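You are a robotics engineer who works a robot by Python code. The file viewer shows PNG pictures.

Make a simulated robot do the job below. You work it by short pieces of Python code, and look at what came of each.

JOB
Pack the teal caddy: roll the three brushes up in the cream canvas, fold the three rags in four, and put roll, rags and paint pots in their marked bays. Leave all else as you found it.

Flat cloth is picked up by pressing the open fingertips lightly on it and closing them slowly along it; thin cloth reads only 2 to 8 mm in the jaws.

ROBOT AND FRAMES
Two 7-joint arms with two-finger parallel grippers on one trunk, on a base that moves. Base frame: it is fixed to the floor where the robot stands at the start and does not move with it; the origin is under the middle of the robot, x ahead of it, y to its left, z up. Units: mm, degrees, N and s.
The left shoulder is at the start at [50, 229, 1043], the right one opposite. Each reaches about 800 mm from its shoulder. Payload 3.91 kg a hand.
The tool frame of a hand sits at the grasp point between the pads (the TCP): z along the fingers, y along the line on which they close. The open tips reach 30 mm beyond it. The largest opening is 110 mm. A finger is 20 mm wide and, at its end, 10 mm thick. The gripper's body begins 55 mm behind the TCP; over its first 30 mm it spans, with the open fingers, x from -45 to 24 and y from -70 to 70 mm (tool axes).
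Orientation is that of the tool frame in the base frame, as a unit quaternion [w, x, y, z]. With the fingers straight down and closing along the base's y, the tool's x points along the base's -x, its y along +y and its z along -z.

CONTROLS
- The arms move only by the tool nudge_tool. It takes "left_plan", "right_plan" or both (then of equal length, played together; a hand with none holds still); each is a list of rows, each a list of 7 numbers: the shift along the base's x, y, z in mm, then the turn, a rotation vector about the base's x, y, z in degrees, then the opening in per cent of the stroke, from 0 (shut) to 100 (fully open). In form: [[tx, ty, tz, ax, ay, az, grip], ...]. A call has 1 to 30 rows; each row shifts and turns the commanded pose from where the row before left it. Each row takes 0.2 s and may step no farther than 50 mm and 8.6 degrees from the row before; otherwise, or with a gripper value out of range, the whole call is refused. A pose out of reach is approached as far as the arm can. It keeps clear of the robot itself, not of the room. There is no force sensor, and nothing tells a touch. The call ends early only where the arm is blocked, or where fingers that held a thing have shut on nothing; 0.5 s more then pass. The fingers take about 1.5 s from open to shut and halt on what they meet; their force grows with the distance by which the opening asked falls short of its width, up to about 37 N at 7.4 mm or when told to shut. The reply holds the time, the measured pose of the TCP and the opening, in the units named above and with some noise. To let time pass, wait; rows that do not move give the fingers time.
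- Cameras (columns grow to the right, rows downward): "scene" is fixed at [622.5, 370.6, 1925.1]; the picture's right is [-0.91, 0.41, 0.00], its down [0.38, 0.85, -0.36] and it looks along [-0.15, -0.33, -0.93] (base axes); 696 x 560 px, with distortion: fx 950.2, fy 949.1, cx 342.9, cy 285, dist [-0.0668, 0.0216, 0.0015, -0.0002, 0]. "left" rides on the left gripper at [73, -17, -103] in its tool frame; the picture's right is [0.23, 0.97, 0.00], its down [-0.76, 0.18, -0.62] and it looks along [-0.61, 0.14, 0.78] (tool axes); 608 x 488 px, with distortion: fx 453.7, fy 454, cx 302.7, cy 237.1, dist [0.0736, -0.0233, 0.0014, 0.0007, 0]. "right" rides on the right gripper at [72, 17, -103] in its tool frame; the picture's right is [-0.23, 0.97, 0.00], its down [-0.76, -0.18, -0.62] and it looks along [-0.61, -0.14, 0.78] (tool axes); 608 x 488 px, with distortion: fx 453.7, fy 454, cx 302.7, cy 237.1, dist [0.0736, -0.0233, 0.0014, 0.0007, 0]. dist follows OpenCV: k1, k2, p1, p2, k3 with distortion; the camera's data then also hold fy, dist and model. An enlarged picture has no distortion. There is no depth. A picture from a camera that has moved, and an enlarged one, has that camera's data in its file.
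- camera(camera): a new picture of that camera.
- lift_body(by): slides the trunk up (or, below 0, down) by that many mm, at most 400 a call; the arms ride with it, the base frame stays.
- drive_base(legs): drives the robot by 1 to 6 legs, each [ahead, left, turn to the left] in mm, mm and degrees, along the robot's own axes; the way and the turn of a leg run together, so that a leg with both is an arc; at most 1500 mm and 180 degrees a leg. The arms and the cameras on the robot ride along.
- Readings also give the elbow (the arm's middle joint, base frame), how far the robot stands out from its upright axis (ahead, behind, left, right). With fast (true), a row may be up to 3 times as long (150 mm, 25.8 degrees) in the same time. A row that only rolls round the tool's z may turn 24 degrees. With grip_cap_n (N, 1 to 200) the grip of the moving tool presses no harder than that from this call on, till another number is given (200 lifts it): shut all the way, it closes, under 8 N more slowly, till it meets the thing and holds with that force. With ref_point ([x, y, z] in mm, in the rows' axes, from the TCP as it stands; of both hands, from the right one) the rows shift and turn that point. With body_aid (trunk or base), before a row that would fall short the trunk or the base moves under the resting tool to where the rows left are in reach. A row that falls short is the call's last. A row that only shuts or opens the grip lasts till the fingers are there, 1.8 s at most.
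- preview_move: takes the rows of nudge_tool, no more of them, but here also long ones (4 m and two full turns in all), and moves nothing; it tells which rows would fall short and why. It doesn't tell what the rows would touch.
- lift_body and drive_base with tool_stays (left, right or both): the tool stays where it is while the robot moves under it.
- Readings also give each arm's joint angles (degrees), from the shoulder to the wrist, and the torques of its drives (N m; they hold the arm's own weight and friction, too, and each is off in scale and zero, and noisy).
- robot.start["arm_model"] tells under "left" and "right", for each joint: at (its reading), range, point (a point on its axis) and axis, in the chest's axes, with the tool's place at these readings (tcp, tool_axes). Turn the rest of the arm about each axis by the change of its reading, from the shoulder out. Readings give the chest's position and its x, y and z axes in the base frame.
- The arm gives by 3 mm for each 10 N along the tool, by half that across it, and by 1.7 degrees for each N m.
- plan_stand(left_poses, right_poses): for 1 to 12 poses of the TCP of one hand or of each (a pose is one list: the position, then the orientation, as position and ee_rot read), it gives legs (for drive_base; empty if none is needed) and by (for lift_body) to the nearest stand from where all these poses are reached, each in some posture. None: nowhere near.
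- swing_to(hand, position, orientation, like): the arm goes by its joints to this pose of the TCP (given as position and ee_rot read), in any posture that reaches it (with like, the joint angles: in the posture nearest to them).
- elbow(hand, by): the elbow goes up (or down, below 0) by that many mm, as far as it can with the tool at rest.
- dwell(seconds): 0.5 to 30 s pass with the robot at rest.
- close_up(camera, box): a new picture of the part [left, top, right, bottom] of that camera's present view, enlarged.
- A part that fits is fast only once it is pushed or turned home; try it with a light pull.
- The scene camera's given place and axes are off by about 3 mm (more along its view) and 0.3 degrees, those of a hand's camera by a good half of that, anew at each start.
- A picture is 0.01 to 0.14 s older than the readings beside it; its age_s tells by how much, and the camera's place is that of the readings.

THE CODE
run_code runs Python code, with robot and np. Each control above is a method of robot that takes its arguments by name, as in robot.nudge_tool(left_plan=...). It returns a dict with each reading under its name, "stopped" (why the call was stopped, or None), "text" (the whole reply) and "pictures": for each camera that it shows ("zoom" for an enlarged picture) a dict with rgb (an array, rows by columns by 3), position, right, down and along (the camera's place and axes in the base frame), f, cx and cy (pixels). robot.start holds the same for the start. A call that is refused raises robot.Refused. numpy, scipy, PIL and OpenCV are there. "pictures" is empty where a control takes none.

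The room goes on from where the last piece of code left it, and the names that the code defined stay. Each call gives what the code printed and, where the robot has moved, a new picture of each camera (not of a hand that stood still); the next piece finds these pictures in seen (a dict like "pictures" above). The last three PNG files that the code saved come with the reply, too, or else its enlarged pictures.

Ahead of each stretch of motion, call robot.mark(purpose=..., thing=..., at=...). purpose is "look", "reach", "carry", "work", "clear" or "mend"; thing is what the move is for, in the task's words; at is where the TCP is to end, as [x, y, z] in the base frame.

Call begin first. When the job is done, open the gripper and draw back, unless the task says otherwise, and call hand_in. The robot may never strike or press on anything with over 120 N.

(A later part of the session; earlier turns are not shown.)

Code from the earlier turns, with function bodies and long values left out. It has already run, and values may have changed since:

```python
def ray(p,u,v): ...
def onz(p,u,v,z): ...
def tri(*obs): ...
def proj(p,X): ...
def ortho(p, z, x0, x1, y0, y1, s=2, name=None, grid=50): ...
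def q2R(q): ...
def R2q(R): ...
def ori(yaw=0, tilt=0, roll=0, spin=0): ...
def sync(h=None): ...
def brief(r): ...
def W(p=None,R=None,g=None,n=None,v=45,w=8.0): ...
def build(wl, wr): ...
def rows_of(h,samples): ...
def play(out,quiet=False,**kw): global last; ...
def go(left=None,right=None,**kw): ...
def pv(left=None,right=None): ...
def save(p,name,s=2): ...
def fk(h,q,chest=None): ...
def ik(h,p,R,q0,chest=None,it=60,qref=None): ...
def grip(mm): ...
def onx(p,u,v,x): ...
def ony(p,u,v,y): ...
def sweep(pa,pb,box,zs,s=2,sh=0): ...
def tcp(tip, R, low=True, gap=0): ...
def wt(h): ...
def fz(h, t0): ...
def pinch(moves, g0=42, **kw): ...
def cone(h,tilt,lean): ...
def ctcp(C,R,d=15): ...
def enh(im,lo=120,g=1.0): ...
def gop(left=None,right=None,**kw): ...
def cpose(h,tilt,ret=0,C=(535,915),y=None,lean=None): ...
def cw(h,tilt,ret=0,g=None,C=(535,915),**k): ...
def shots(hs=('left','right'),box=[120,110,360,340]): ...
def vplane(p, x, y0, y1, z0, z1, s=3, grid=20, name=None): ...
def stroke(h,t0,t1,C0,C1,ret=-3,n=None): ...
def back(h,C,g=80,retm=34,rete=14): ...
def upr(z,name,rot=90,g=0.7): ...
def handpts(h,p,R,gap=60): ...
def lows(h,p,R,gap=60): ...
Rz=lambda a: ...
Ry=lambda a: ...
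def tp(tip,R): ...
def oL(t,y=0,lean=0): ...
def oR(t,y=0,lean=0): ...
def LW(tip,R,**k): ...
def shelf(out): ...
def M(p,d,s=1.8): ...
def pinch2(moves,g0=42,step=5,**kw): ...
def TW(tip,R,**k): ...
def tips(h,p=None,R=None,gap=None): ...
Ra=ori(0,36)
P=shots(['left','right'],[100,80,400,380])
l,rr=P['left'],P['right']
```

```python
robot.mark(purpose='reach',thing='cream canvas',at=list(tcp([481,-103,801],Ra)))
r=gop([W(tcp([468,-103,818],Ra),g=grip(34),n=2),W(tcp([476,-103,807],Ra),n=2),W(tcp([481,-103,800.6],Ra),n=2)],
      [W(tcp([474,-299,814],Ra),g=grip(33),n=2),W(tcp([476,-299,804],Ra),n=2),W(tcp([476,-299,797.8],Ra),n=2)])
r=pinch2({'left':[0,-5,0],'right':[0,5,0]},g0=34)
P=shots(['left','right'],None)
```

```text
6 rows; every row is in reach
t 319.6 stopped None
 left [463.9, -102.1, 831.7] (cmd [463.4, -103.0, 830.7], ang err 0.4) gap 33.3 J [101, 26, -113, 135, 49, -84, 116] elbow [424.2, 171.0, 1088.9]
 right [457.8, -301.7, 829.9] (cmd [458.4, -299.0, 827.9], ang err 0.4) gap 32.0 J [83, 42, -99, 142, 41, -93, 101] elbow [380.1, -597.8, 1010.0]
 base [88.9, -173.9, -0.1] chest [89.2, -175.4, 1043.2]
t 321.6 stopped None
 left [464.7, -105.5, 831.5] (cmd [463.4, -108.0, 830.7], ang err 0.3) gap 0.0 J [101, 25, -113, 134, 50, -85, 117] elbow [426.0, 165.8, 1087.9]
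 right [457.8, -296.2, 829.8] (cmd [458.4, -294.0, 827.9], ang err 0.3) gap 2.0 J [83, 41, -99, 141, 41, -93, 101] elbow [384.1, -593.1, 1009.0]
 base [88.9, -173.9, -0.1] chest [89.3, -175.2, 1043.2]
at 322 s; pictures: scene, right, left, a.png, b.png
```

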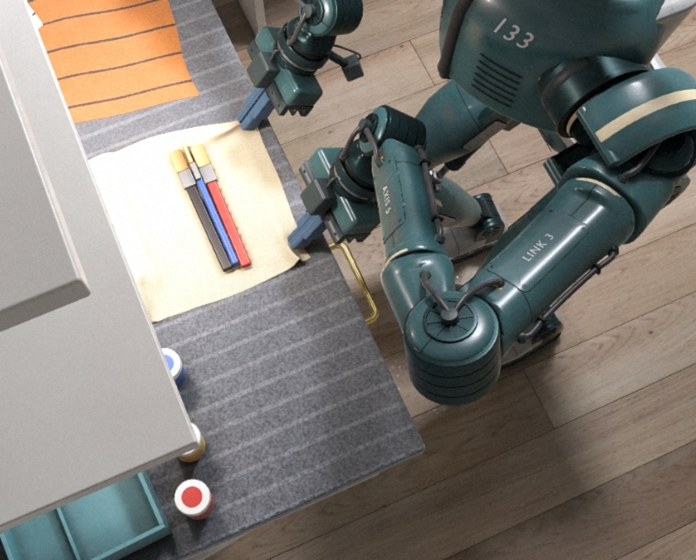

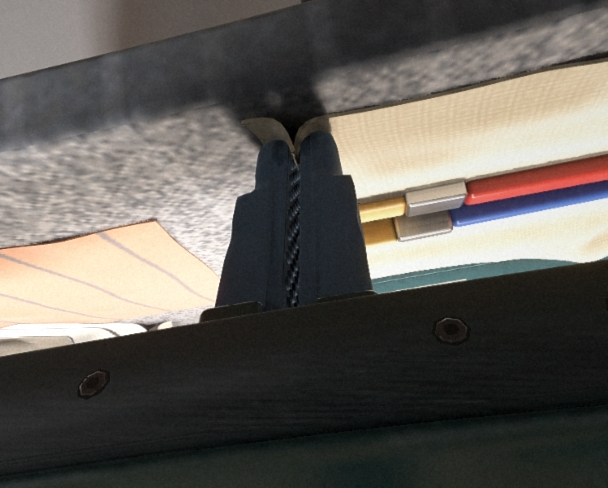

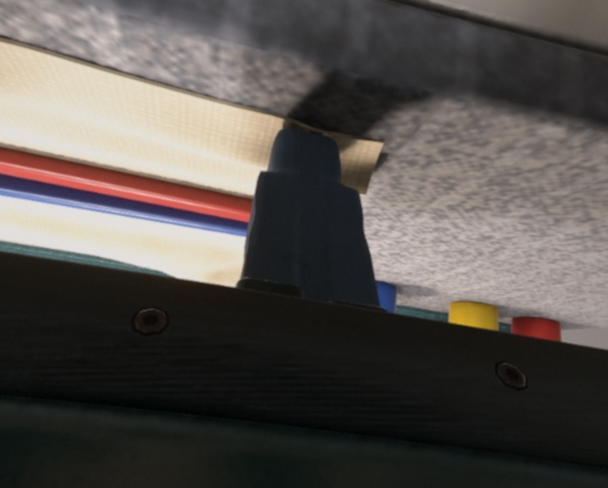

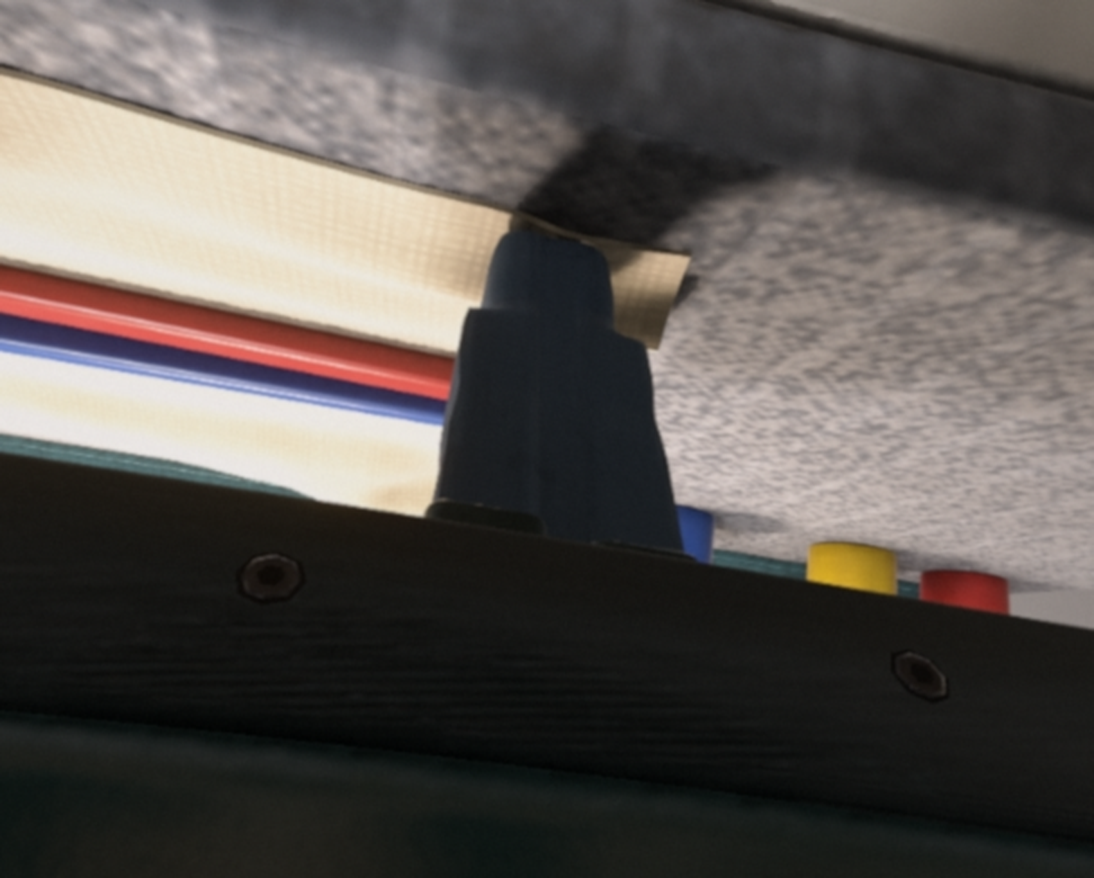

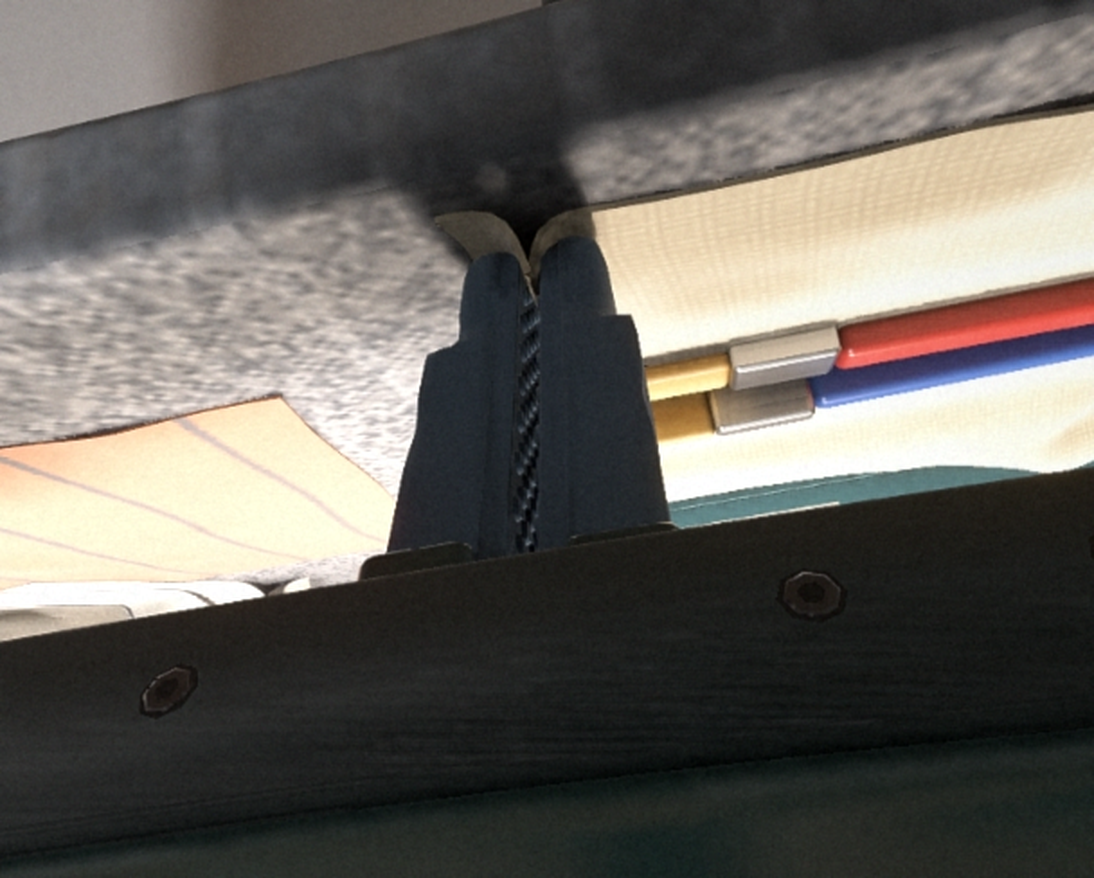

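```python
l=P['left']
M(l,dict(foot=(690,257,806),e1=(600,240,804),e2=(510,212,803),e3=(300,150,803),e4=(100,92,803),apex=(658,347,818)))
z=robot.close_up(camera='scene',box=[240,200,340,290])['pictures']['zoom'];upr(z,'a.png',0,1.5)
ortho(z,804,440,560,-200,-40,6,'b.png')
```

```text
foot [461.8 -85.3 806. ]
e1 [465.9 -99.7 804. ]
e2 [ 465.  -115.4  803. ]
e3 [ 460.6 -148.4  803. ]
e4 [ 457.6 -175.5  803. ]
apex [472.7 -85.9 818. ]
at 322 s; pictures: a.png, b.png
```

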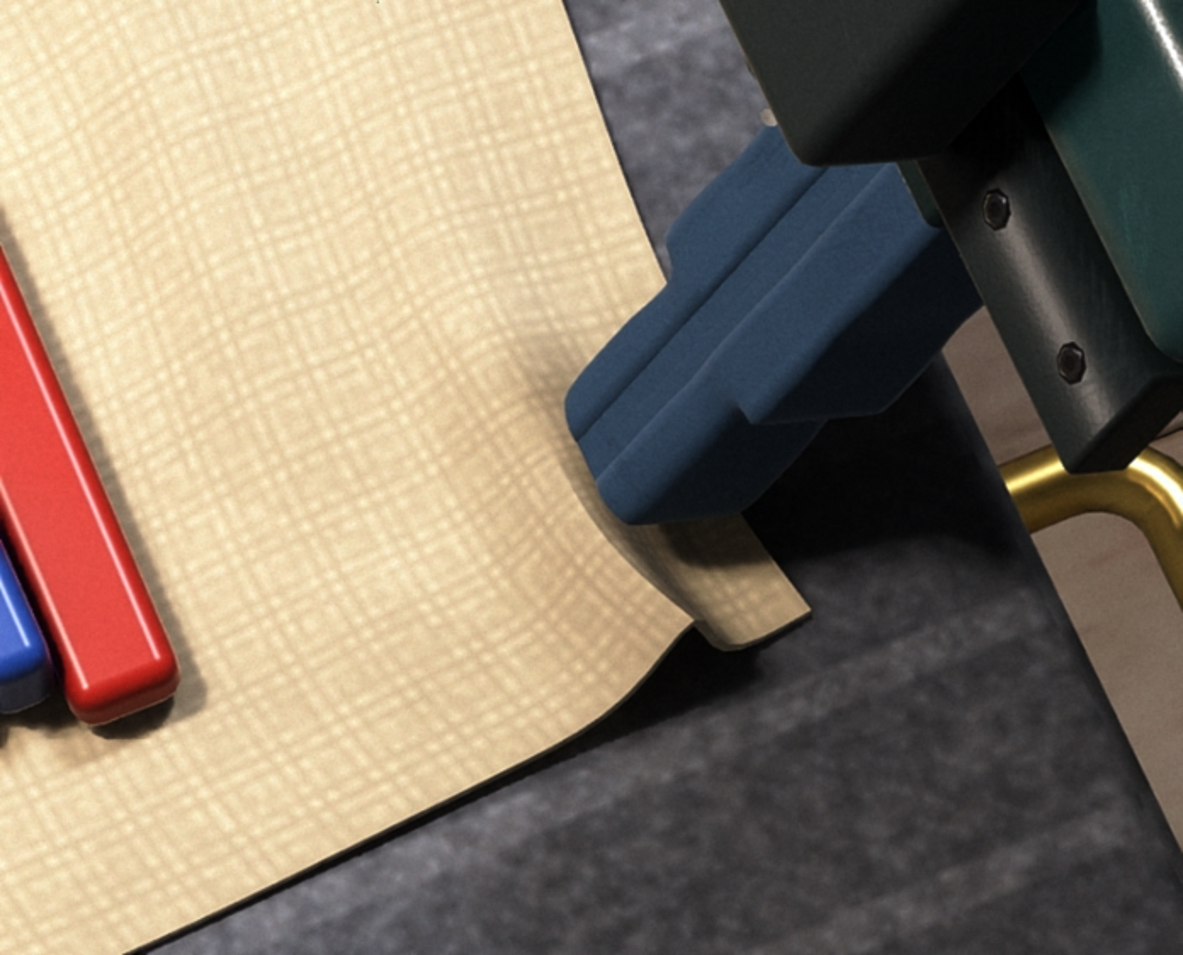

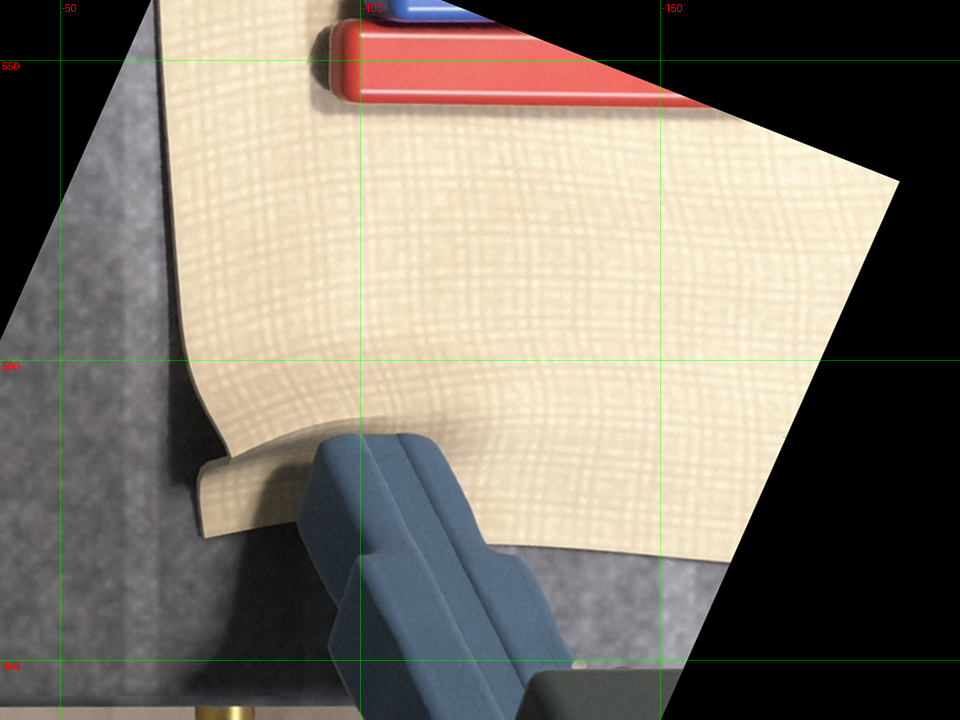

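```python
robot.mark(purpose='mend',thing='cream canvas',at=list(tcp([472,-106,800],Ra)))
r=gop([W(tcp([467,-105,799.8],Ra),v=5),W(tcp([469,-105,806],Ra),g=grip(14),n=1),W(tcp([472,-106,806],Ra),g=grip(42),n=4),W(tcp([472,-106,799.5],Ra),n=2)],None)
P=shots(['left'],None)
r=pinch2({'left':[0,-4,0]},g0=42)
P2=shots(['left'],[240,200,340,290]);save(P['left'],'b.png',1.8)
```

```text
10 rows; every row is in reach
t 324.0 stopped None
 left [455.0, -104.4, 831.4] (cmd [454.4, -106.0, 829.6], ang err 0.5) gap 42.2 J [101, 24, -113, 136, 50, -86, 119] elbow [426.8, 163.1, 1089.1]
 right [457.9, -296.3, 829.8] (cmd [458.4, -294.0, 827.9], ang err 0.1) gap 2.0 J [83, 41, -98, 141, 41, -93, 101] elbow [384.1, -593.1, 1009.0]
 base [88.9, -173.8, -0.1] chest [89.1, -175.3, 1043.4]
t 331.9 stopped None
 left [455.0, -108.5, 831.1] (cmd [454.4, -110.0, 829.6], ang err 0.4) gap 2.7 J [100, 23, -113, 136, 50, -86, 119] elbow [429.0, 160.0, 1087.8]
 right [458.0, -295.7, 829.8] (cmd [458.4, -294.0, 827.9], ang err 0.2) gap 2.0 J [83, 41, -98, 141, 41, -93, 101] elbow [384.1, -593.1, 1009.0]
 base [88.9, -173.8, -0.1] chest [89.1, -175.2, 1043.3]
at 332 s; pictures: scene, left, a.png, c.png, b.png
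```

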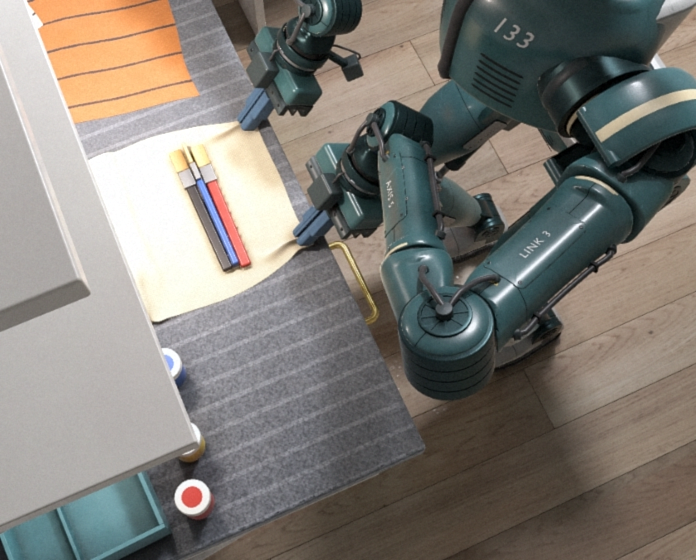

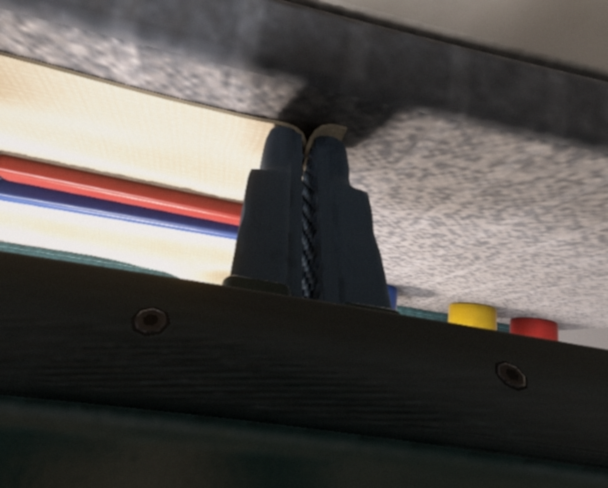

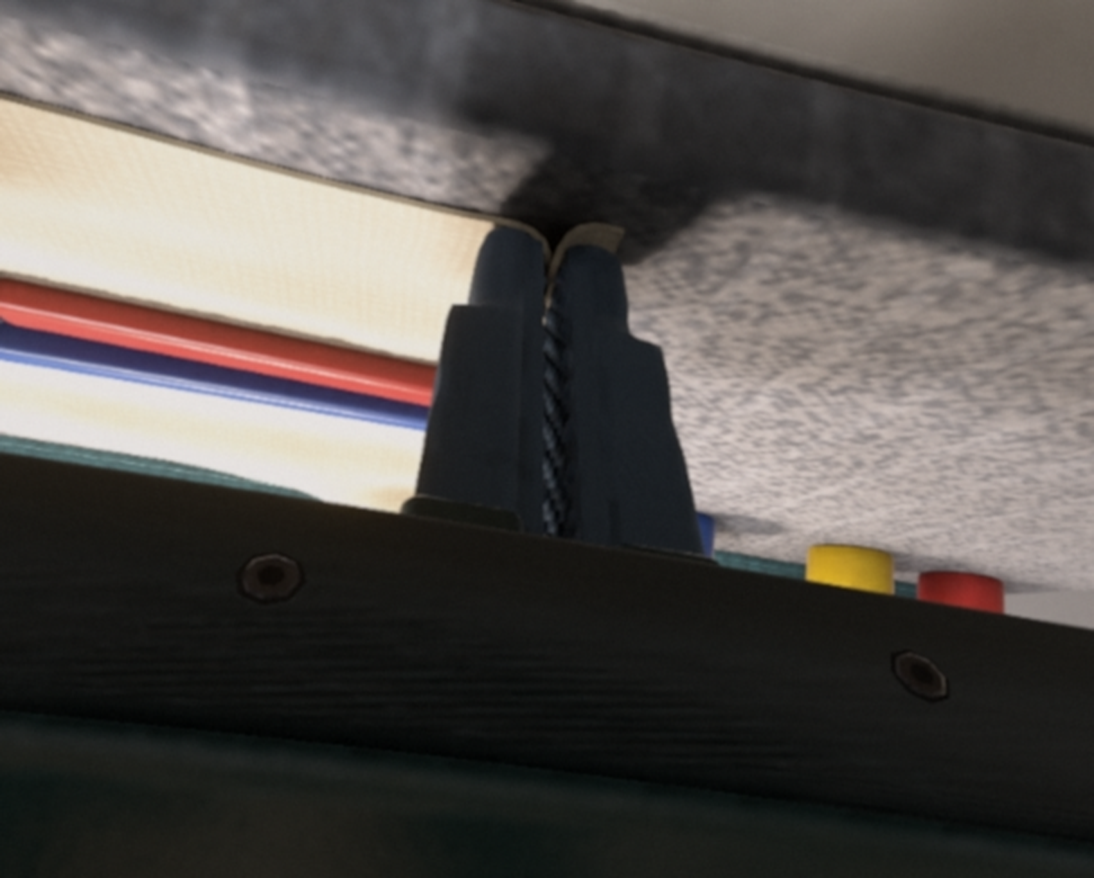

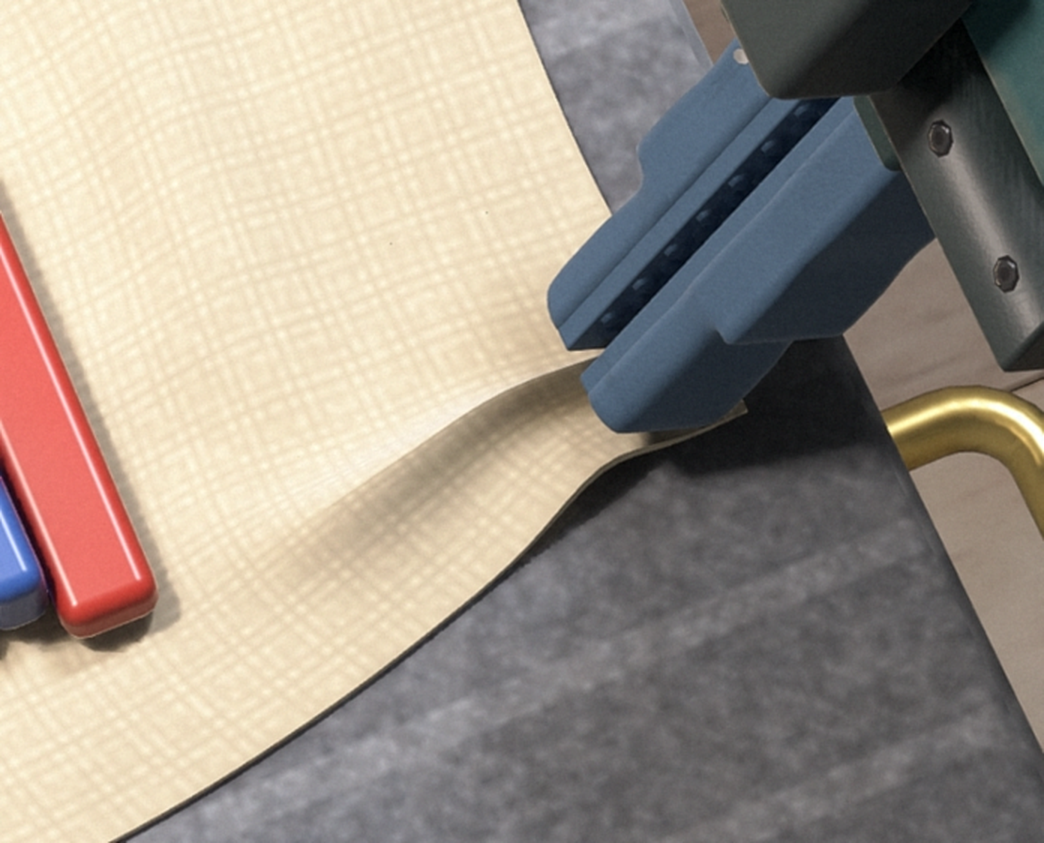

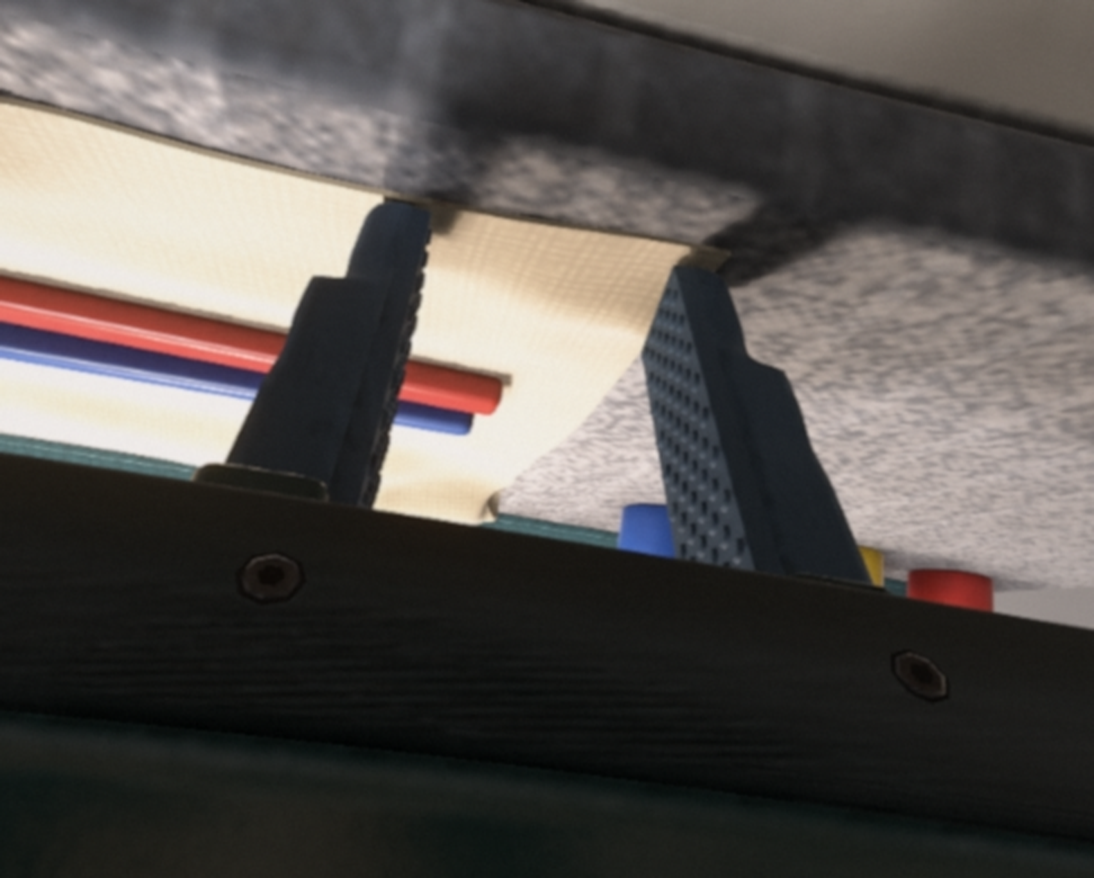

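```python
robot.mark(purpose='work',thing='cream canvas',at=[585,-202,864])
T=[27,12,-5,-20,-30]
pp=[(477,832),(497,857),(526,865),(552,857),(571,843)]
L=[LW([x-2,-111,z+2],ori(0,t),v=15) for (x,z),t in zip(pp,T)]
R=[LW([x+1,-293,z-1],ori(0,t),v=15) for (x,z),t in zip(pp,T)]
r=gop(L,R)
P=shots(['left','right'],[100,100,330,340])
```

```text
13 rows; every row is in reach
t 335.0 stopped None
 left [582.2, -109.5, 866.3] (cmd [582.0, -111.0, 867.5], ang err 0.3) gap 2.7 J [92, 9, -98, 54, 118, -107, 46] elbow [449.2, 83.9, 1054.3]
 right [584.1, -294.8, 864.2] (cmd [585.0, -293.0, 864.5], ang err 0.3) gap 2.0 J [90, 17, -93, 59, 112, -110, 44] elbow [440.9, -477.1, 1041.9]
 base [88.9, -173.8, -0.1] chest [89.3, -175.4, 1042.9]
at 335 s; pictures: scene, right, left, a.png, b.png, c.png
```

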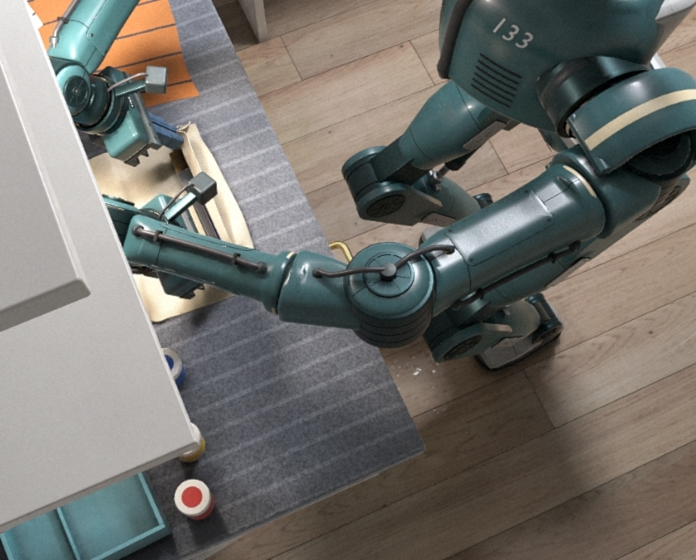

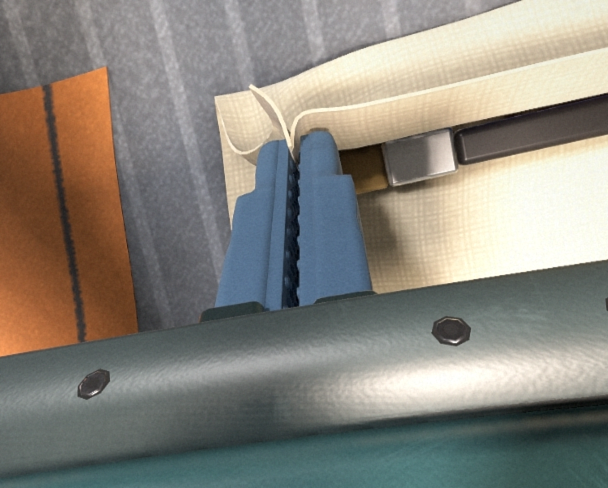

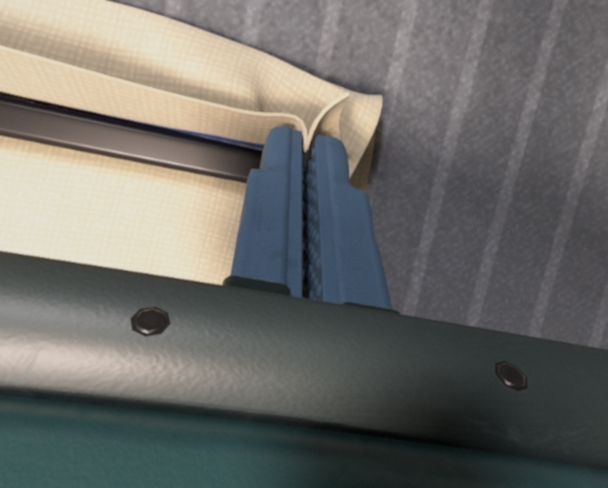

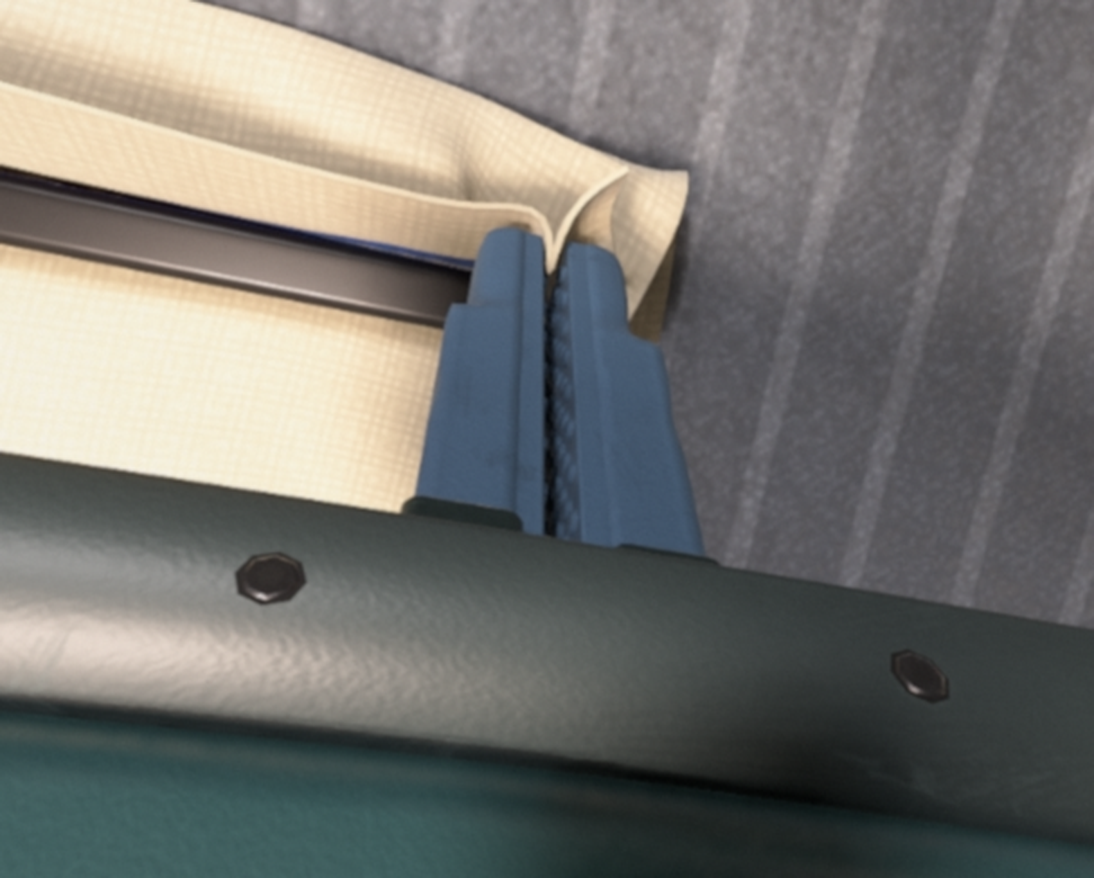

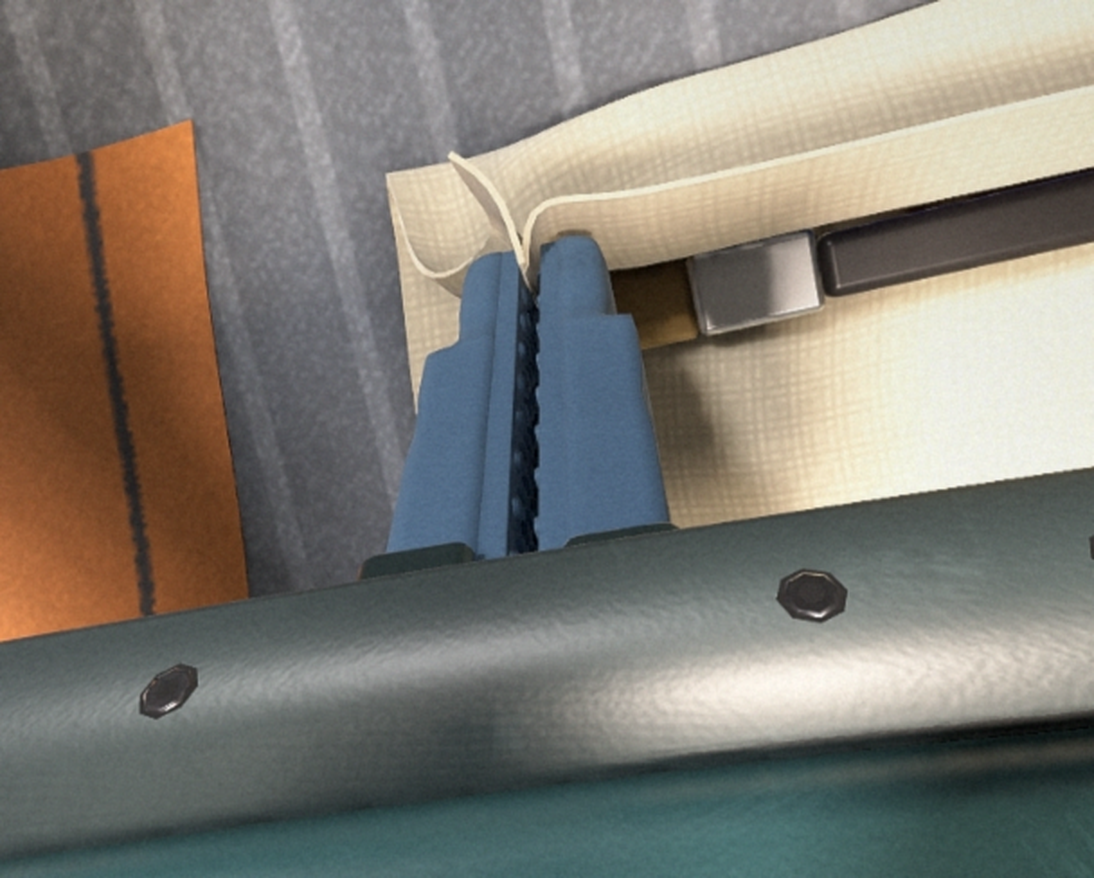

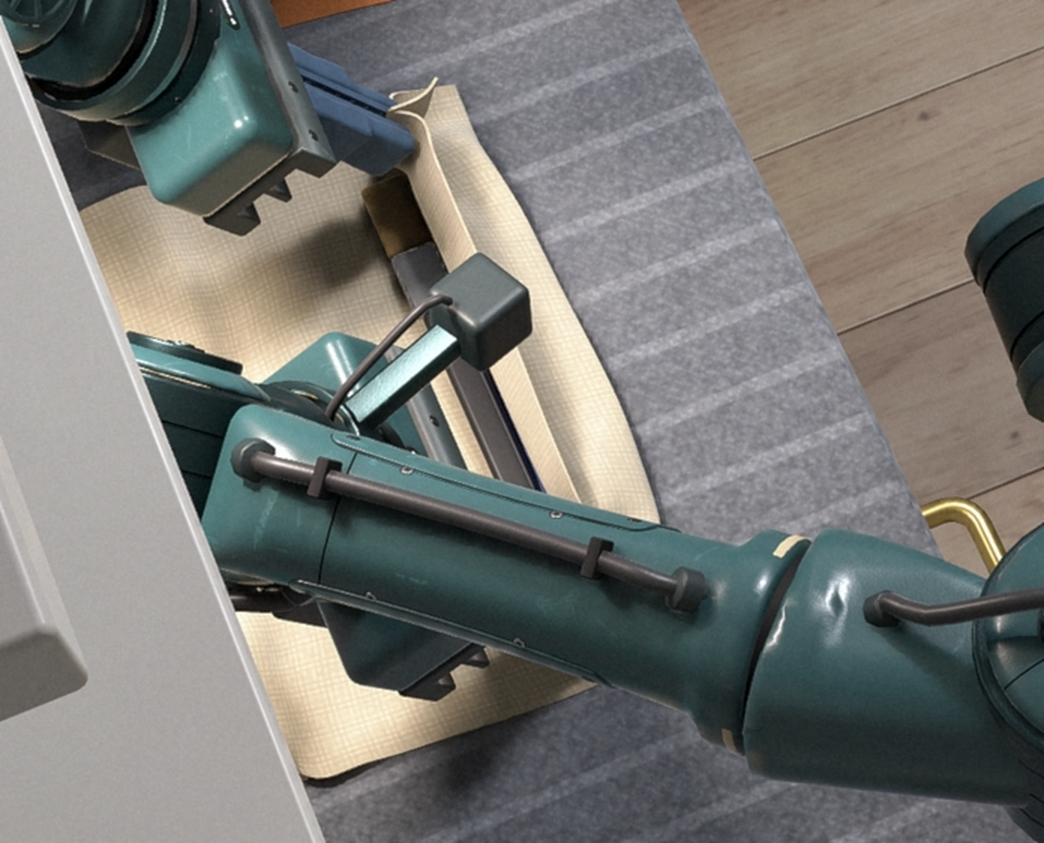

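```python
robot.mark(purpose='work',thing='cream canvas',at=[598,-202,860])
r=gop([LW([583,-111,841],ori(0,-28),n=3),LW([586,-104,840],ori(0,-27),g=grip(18),n=3),LW([590,-99,840],ori(0,-26),g=grip(30),n=2),LW([625,-95,848],ori(0,-12),g=grip(34),v=14)],
      [LW([585,-293,838],ori(0,-28),n=3),LW([588,-300,837],ori(0,-27),g=grip(18),n=3),LW([592,-305,837],ori(0,-26),g=grip(30),n=2),LW([628,-308,845],ori(0,-12),g=grip(34),v=14)])
P=shots(['left','right'],[100,100,330,340])
```

```text
11 rows; every row is in reach
t 337.7 stopped None
 left [631.7, -93.1, 872.2] (cmd [630.4, -95.0, 873.4], ang err 0.3) gap 34.3 J [97, 13, -100, 59, 108, -95, 45] elbow [445.0, 104.2, 1074.9]
 right [633.5, -309.1, 870.0] (cmd [633.4, -308.0, 870.4], ang err 0.3) gap 32.6 J [94, 20, -95, 63, 102, -98, 42] elbow [436.1, -493.9, 1061.0]
 base [88.9, -173.8, -0.1] chest [89.6, -175.2, 1043.3]
at 338 s; pictures: scene, right, left, a.png, b.png, c.png
```

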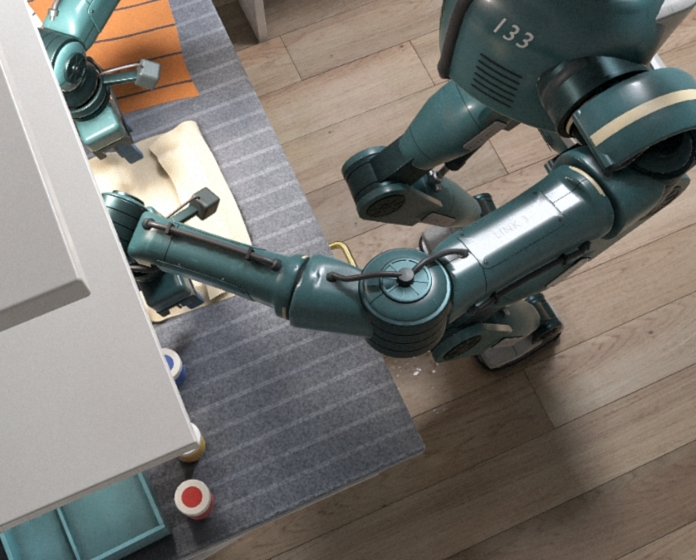

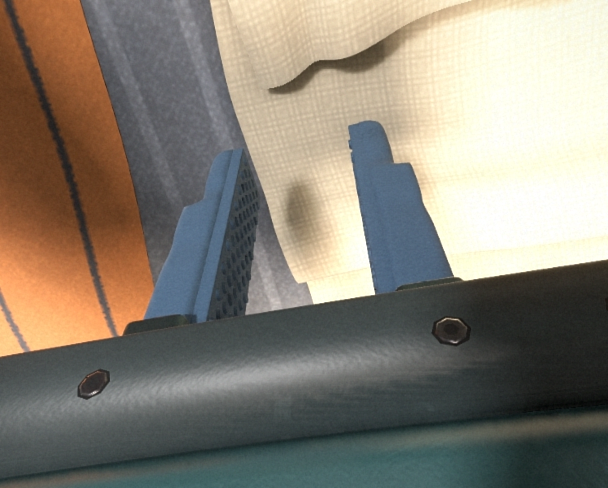

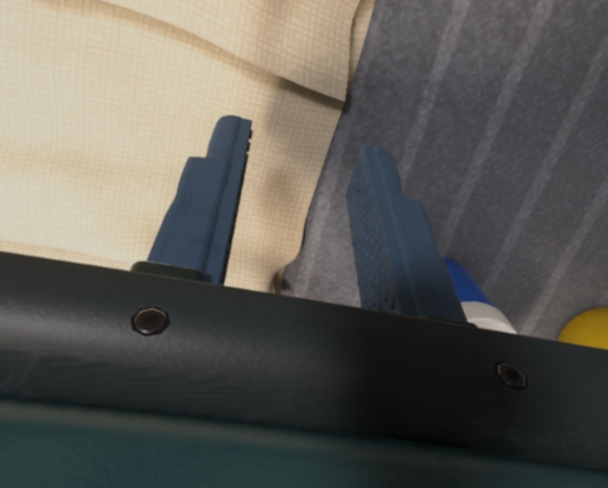

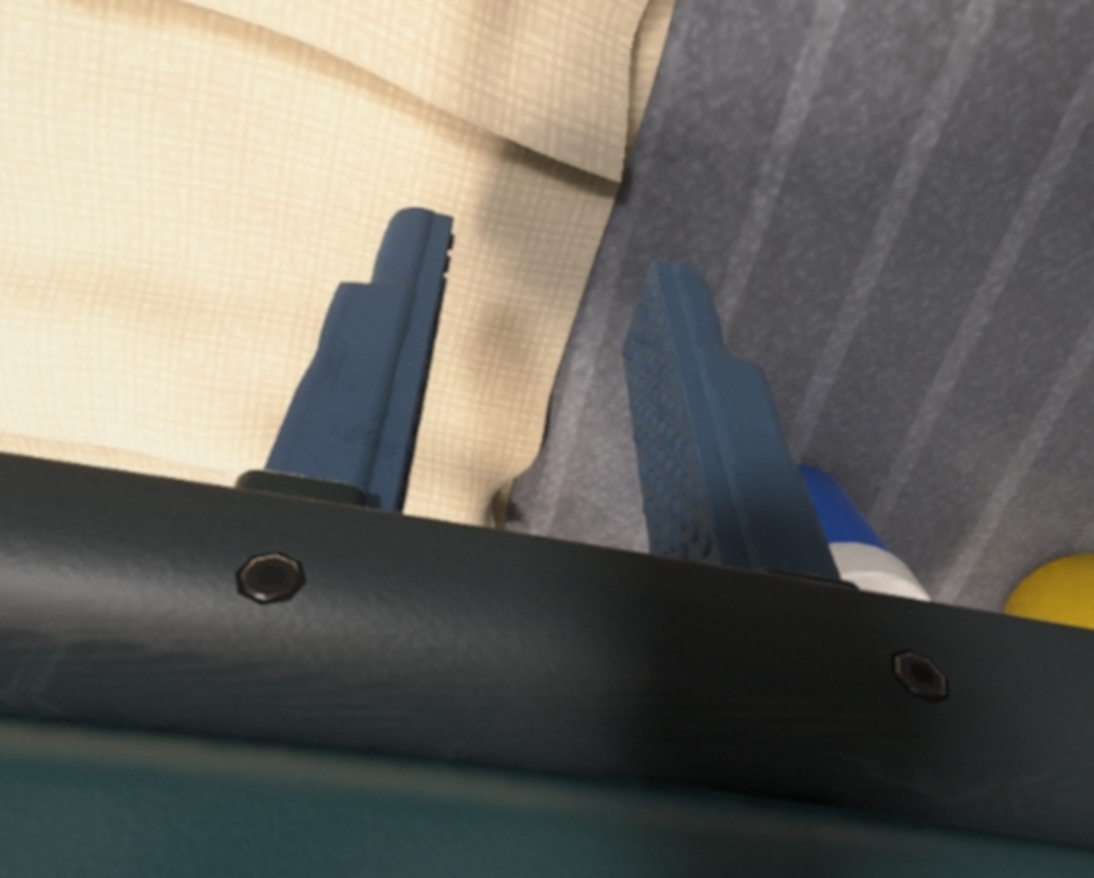

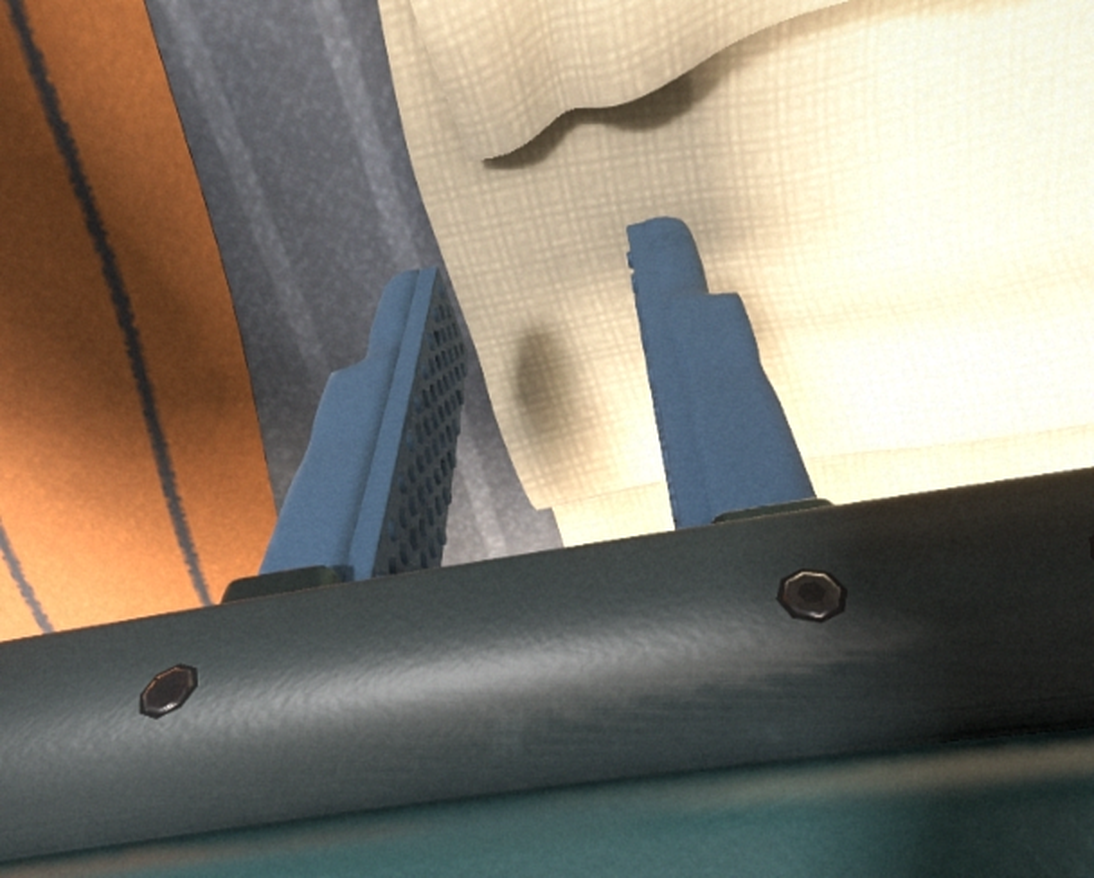

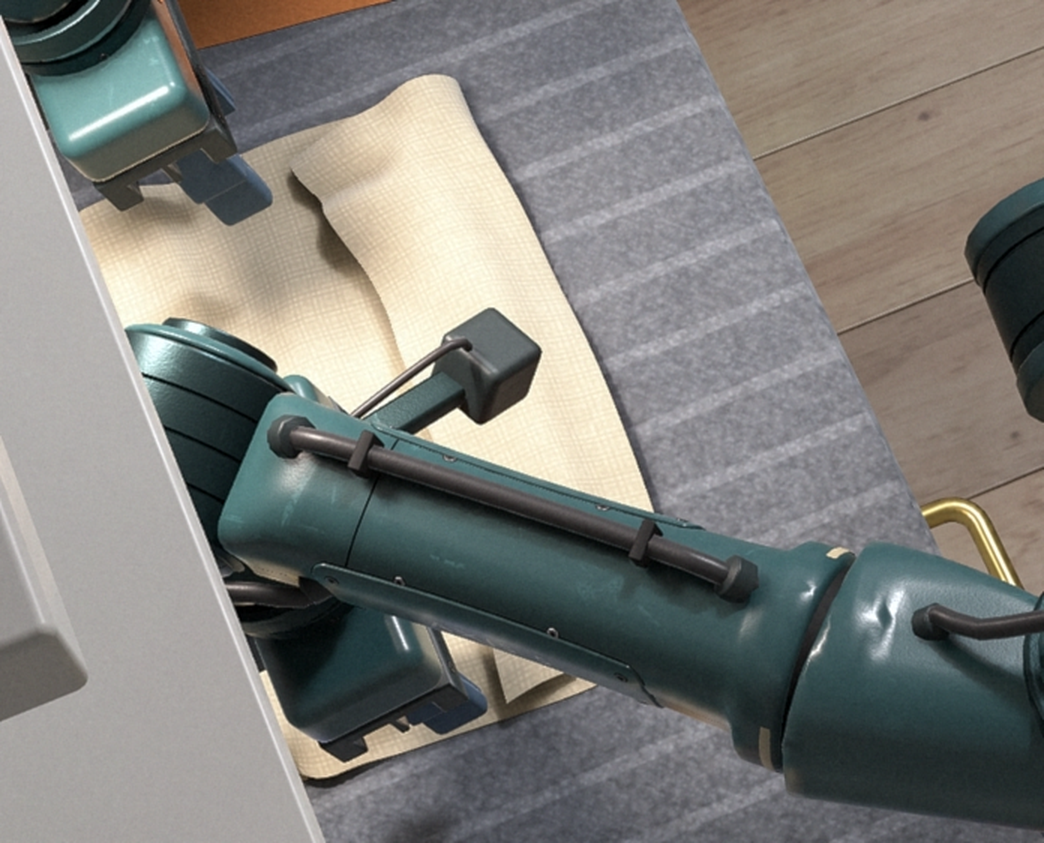

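```python
Rb=ori(0,12)
robot.mark(purpose='reach',thing='cream canvas',at=[705,-202,835])
r=gop([W(tcp([700,-104,838],Rb),Rb,g=grip(42),v=25)],[W(tcp([712,-302,832],Rb),Rb,g=grip(42),v=25)])
P=shots(['left','right'],[100,100,330,340])
```

```text
4 rows; every row is in reach
t 339.0 stopped None
 left [694.8, -102.2, 868.4] (cmd [693.8, -104.0, 869.4], ang err 0.2) gap 42.5 J [98, 14, -103, 64, 93, -76, 50] elbow [442.7, 108.9, 1083.9]
 right [705.7, -303.6, 862.6] (cmd [705.8, -302.0, 863.4], ang err 0.5) gap 41.5 J [94, 20, -97, 65, 87, -78, 45] elbow [436.0, -495.1, 1063.8]
 base [88.9, -173.8, -0.1] chest [89.6, -175.2, 1043.7]
at 339 s; pictures: scene, right, left, a.png, b.png, c.png
```

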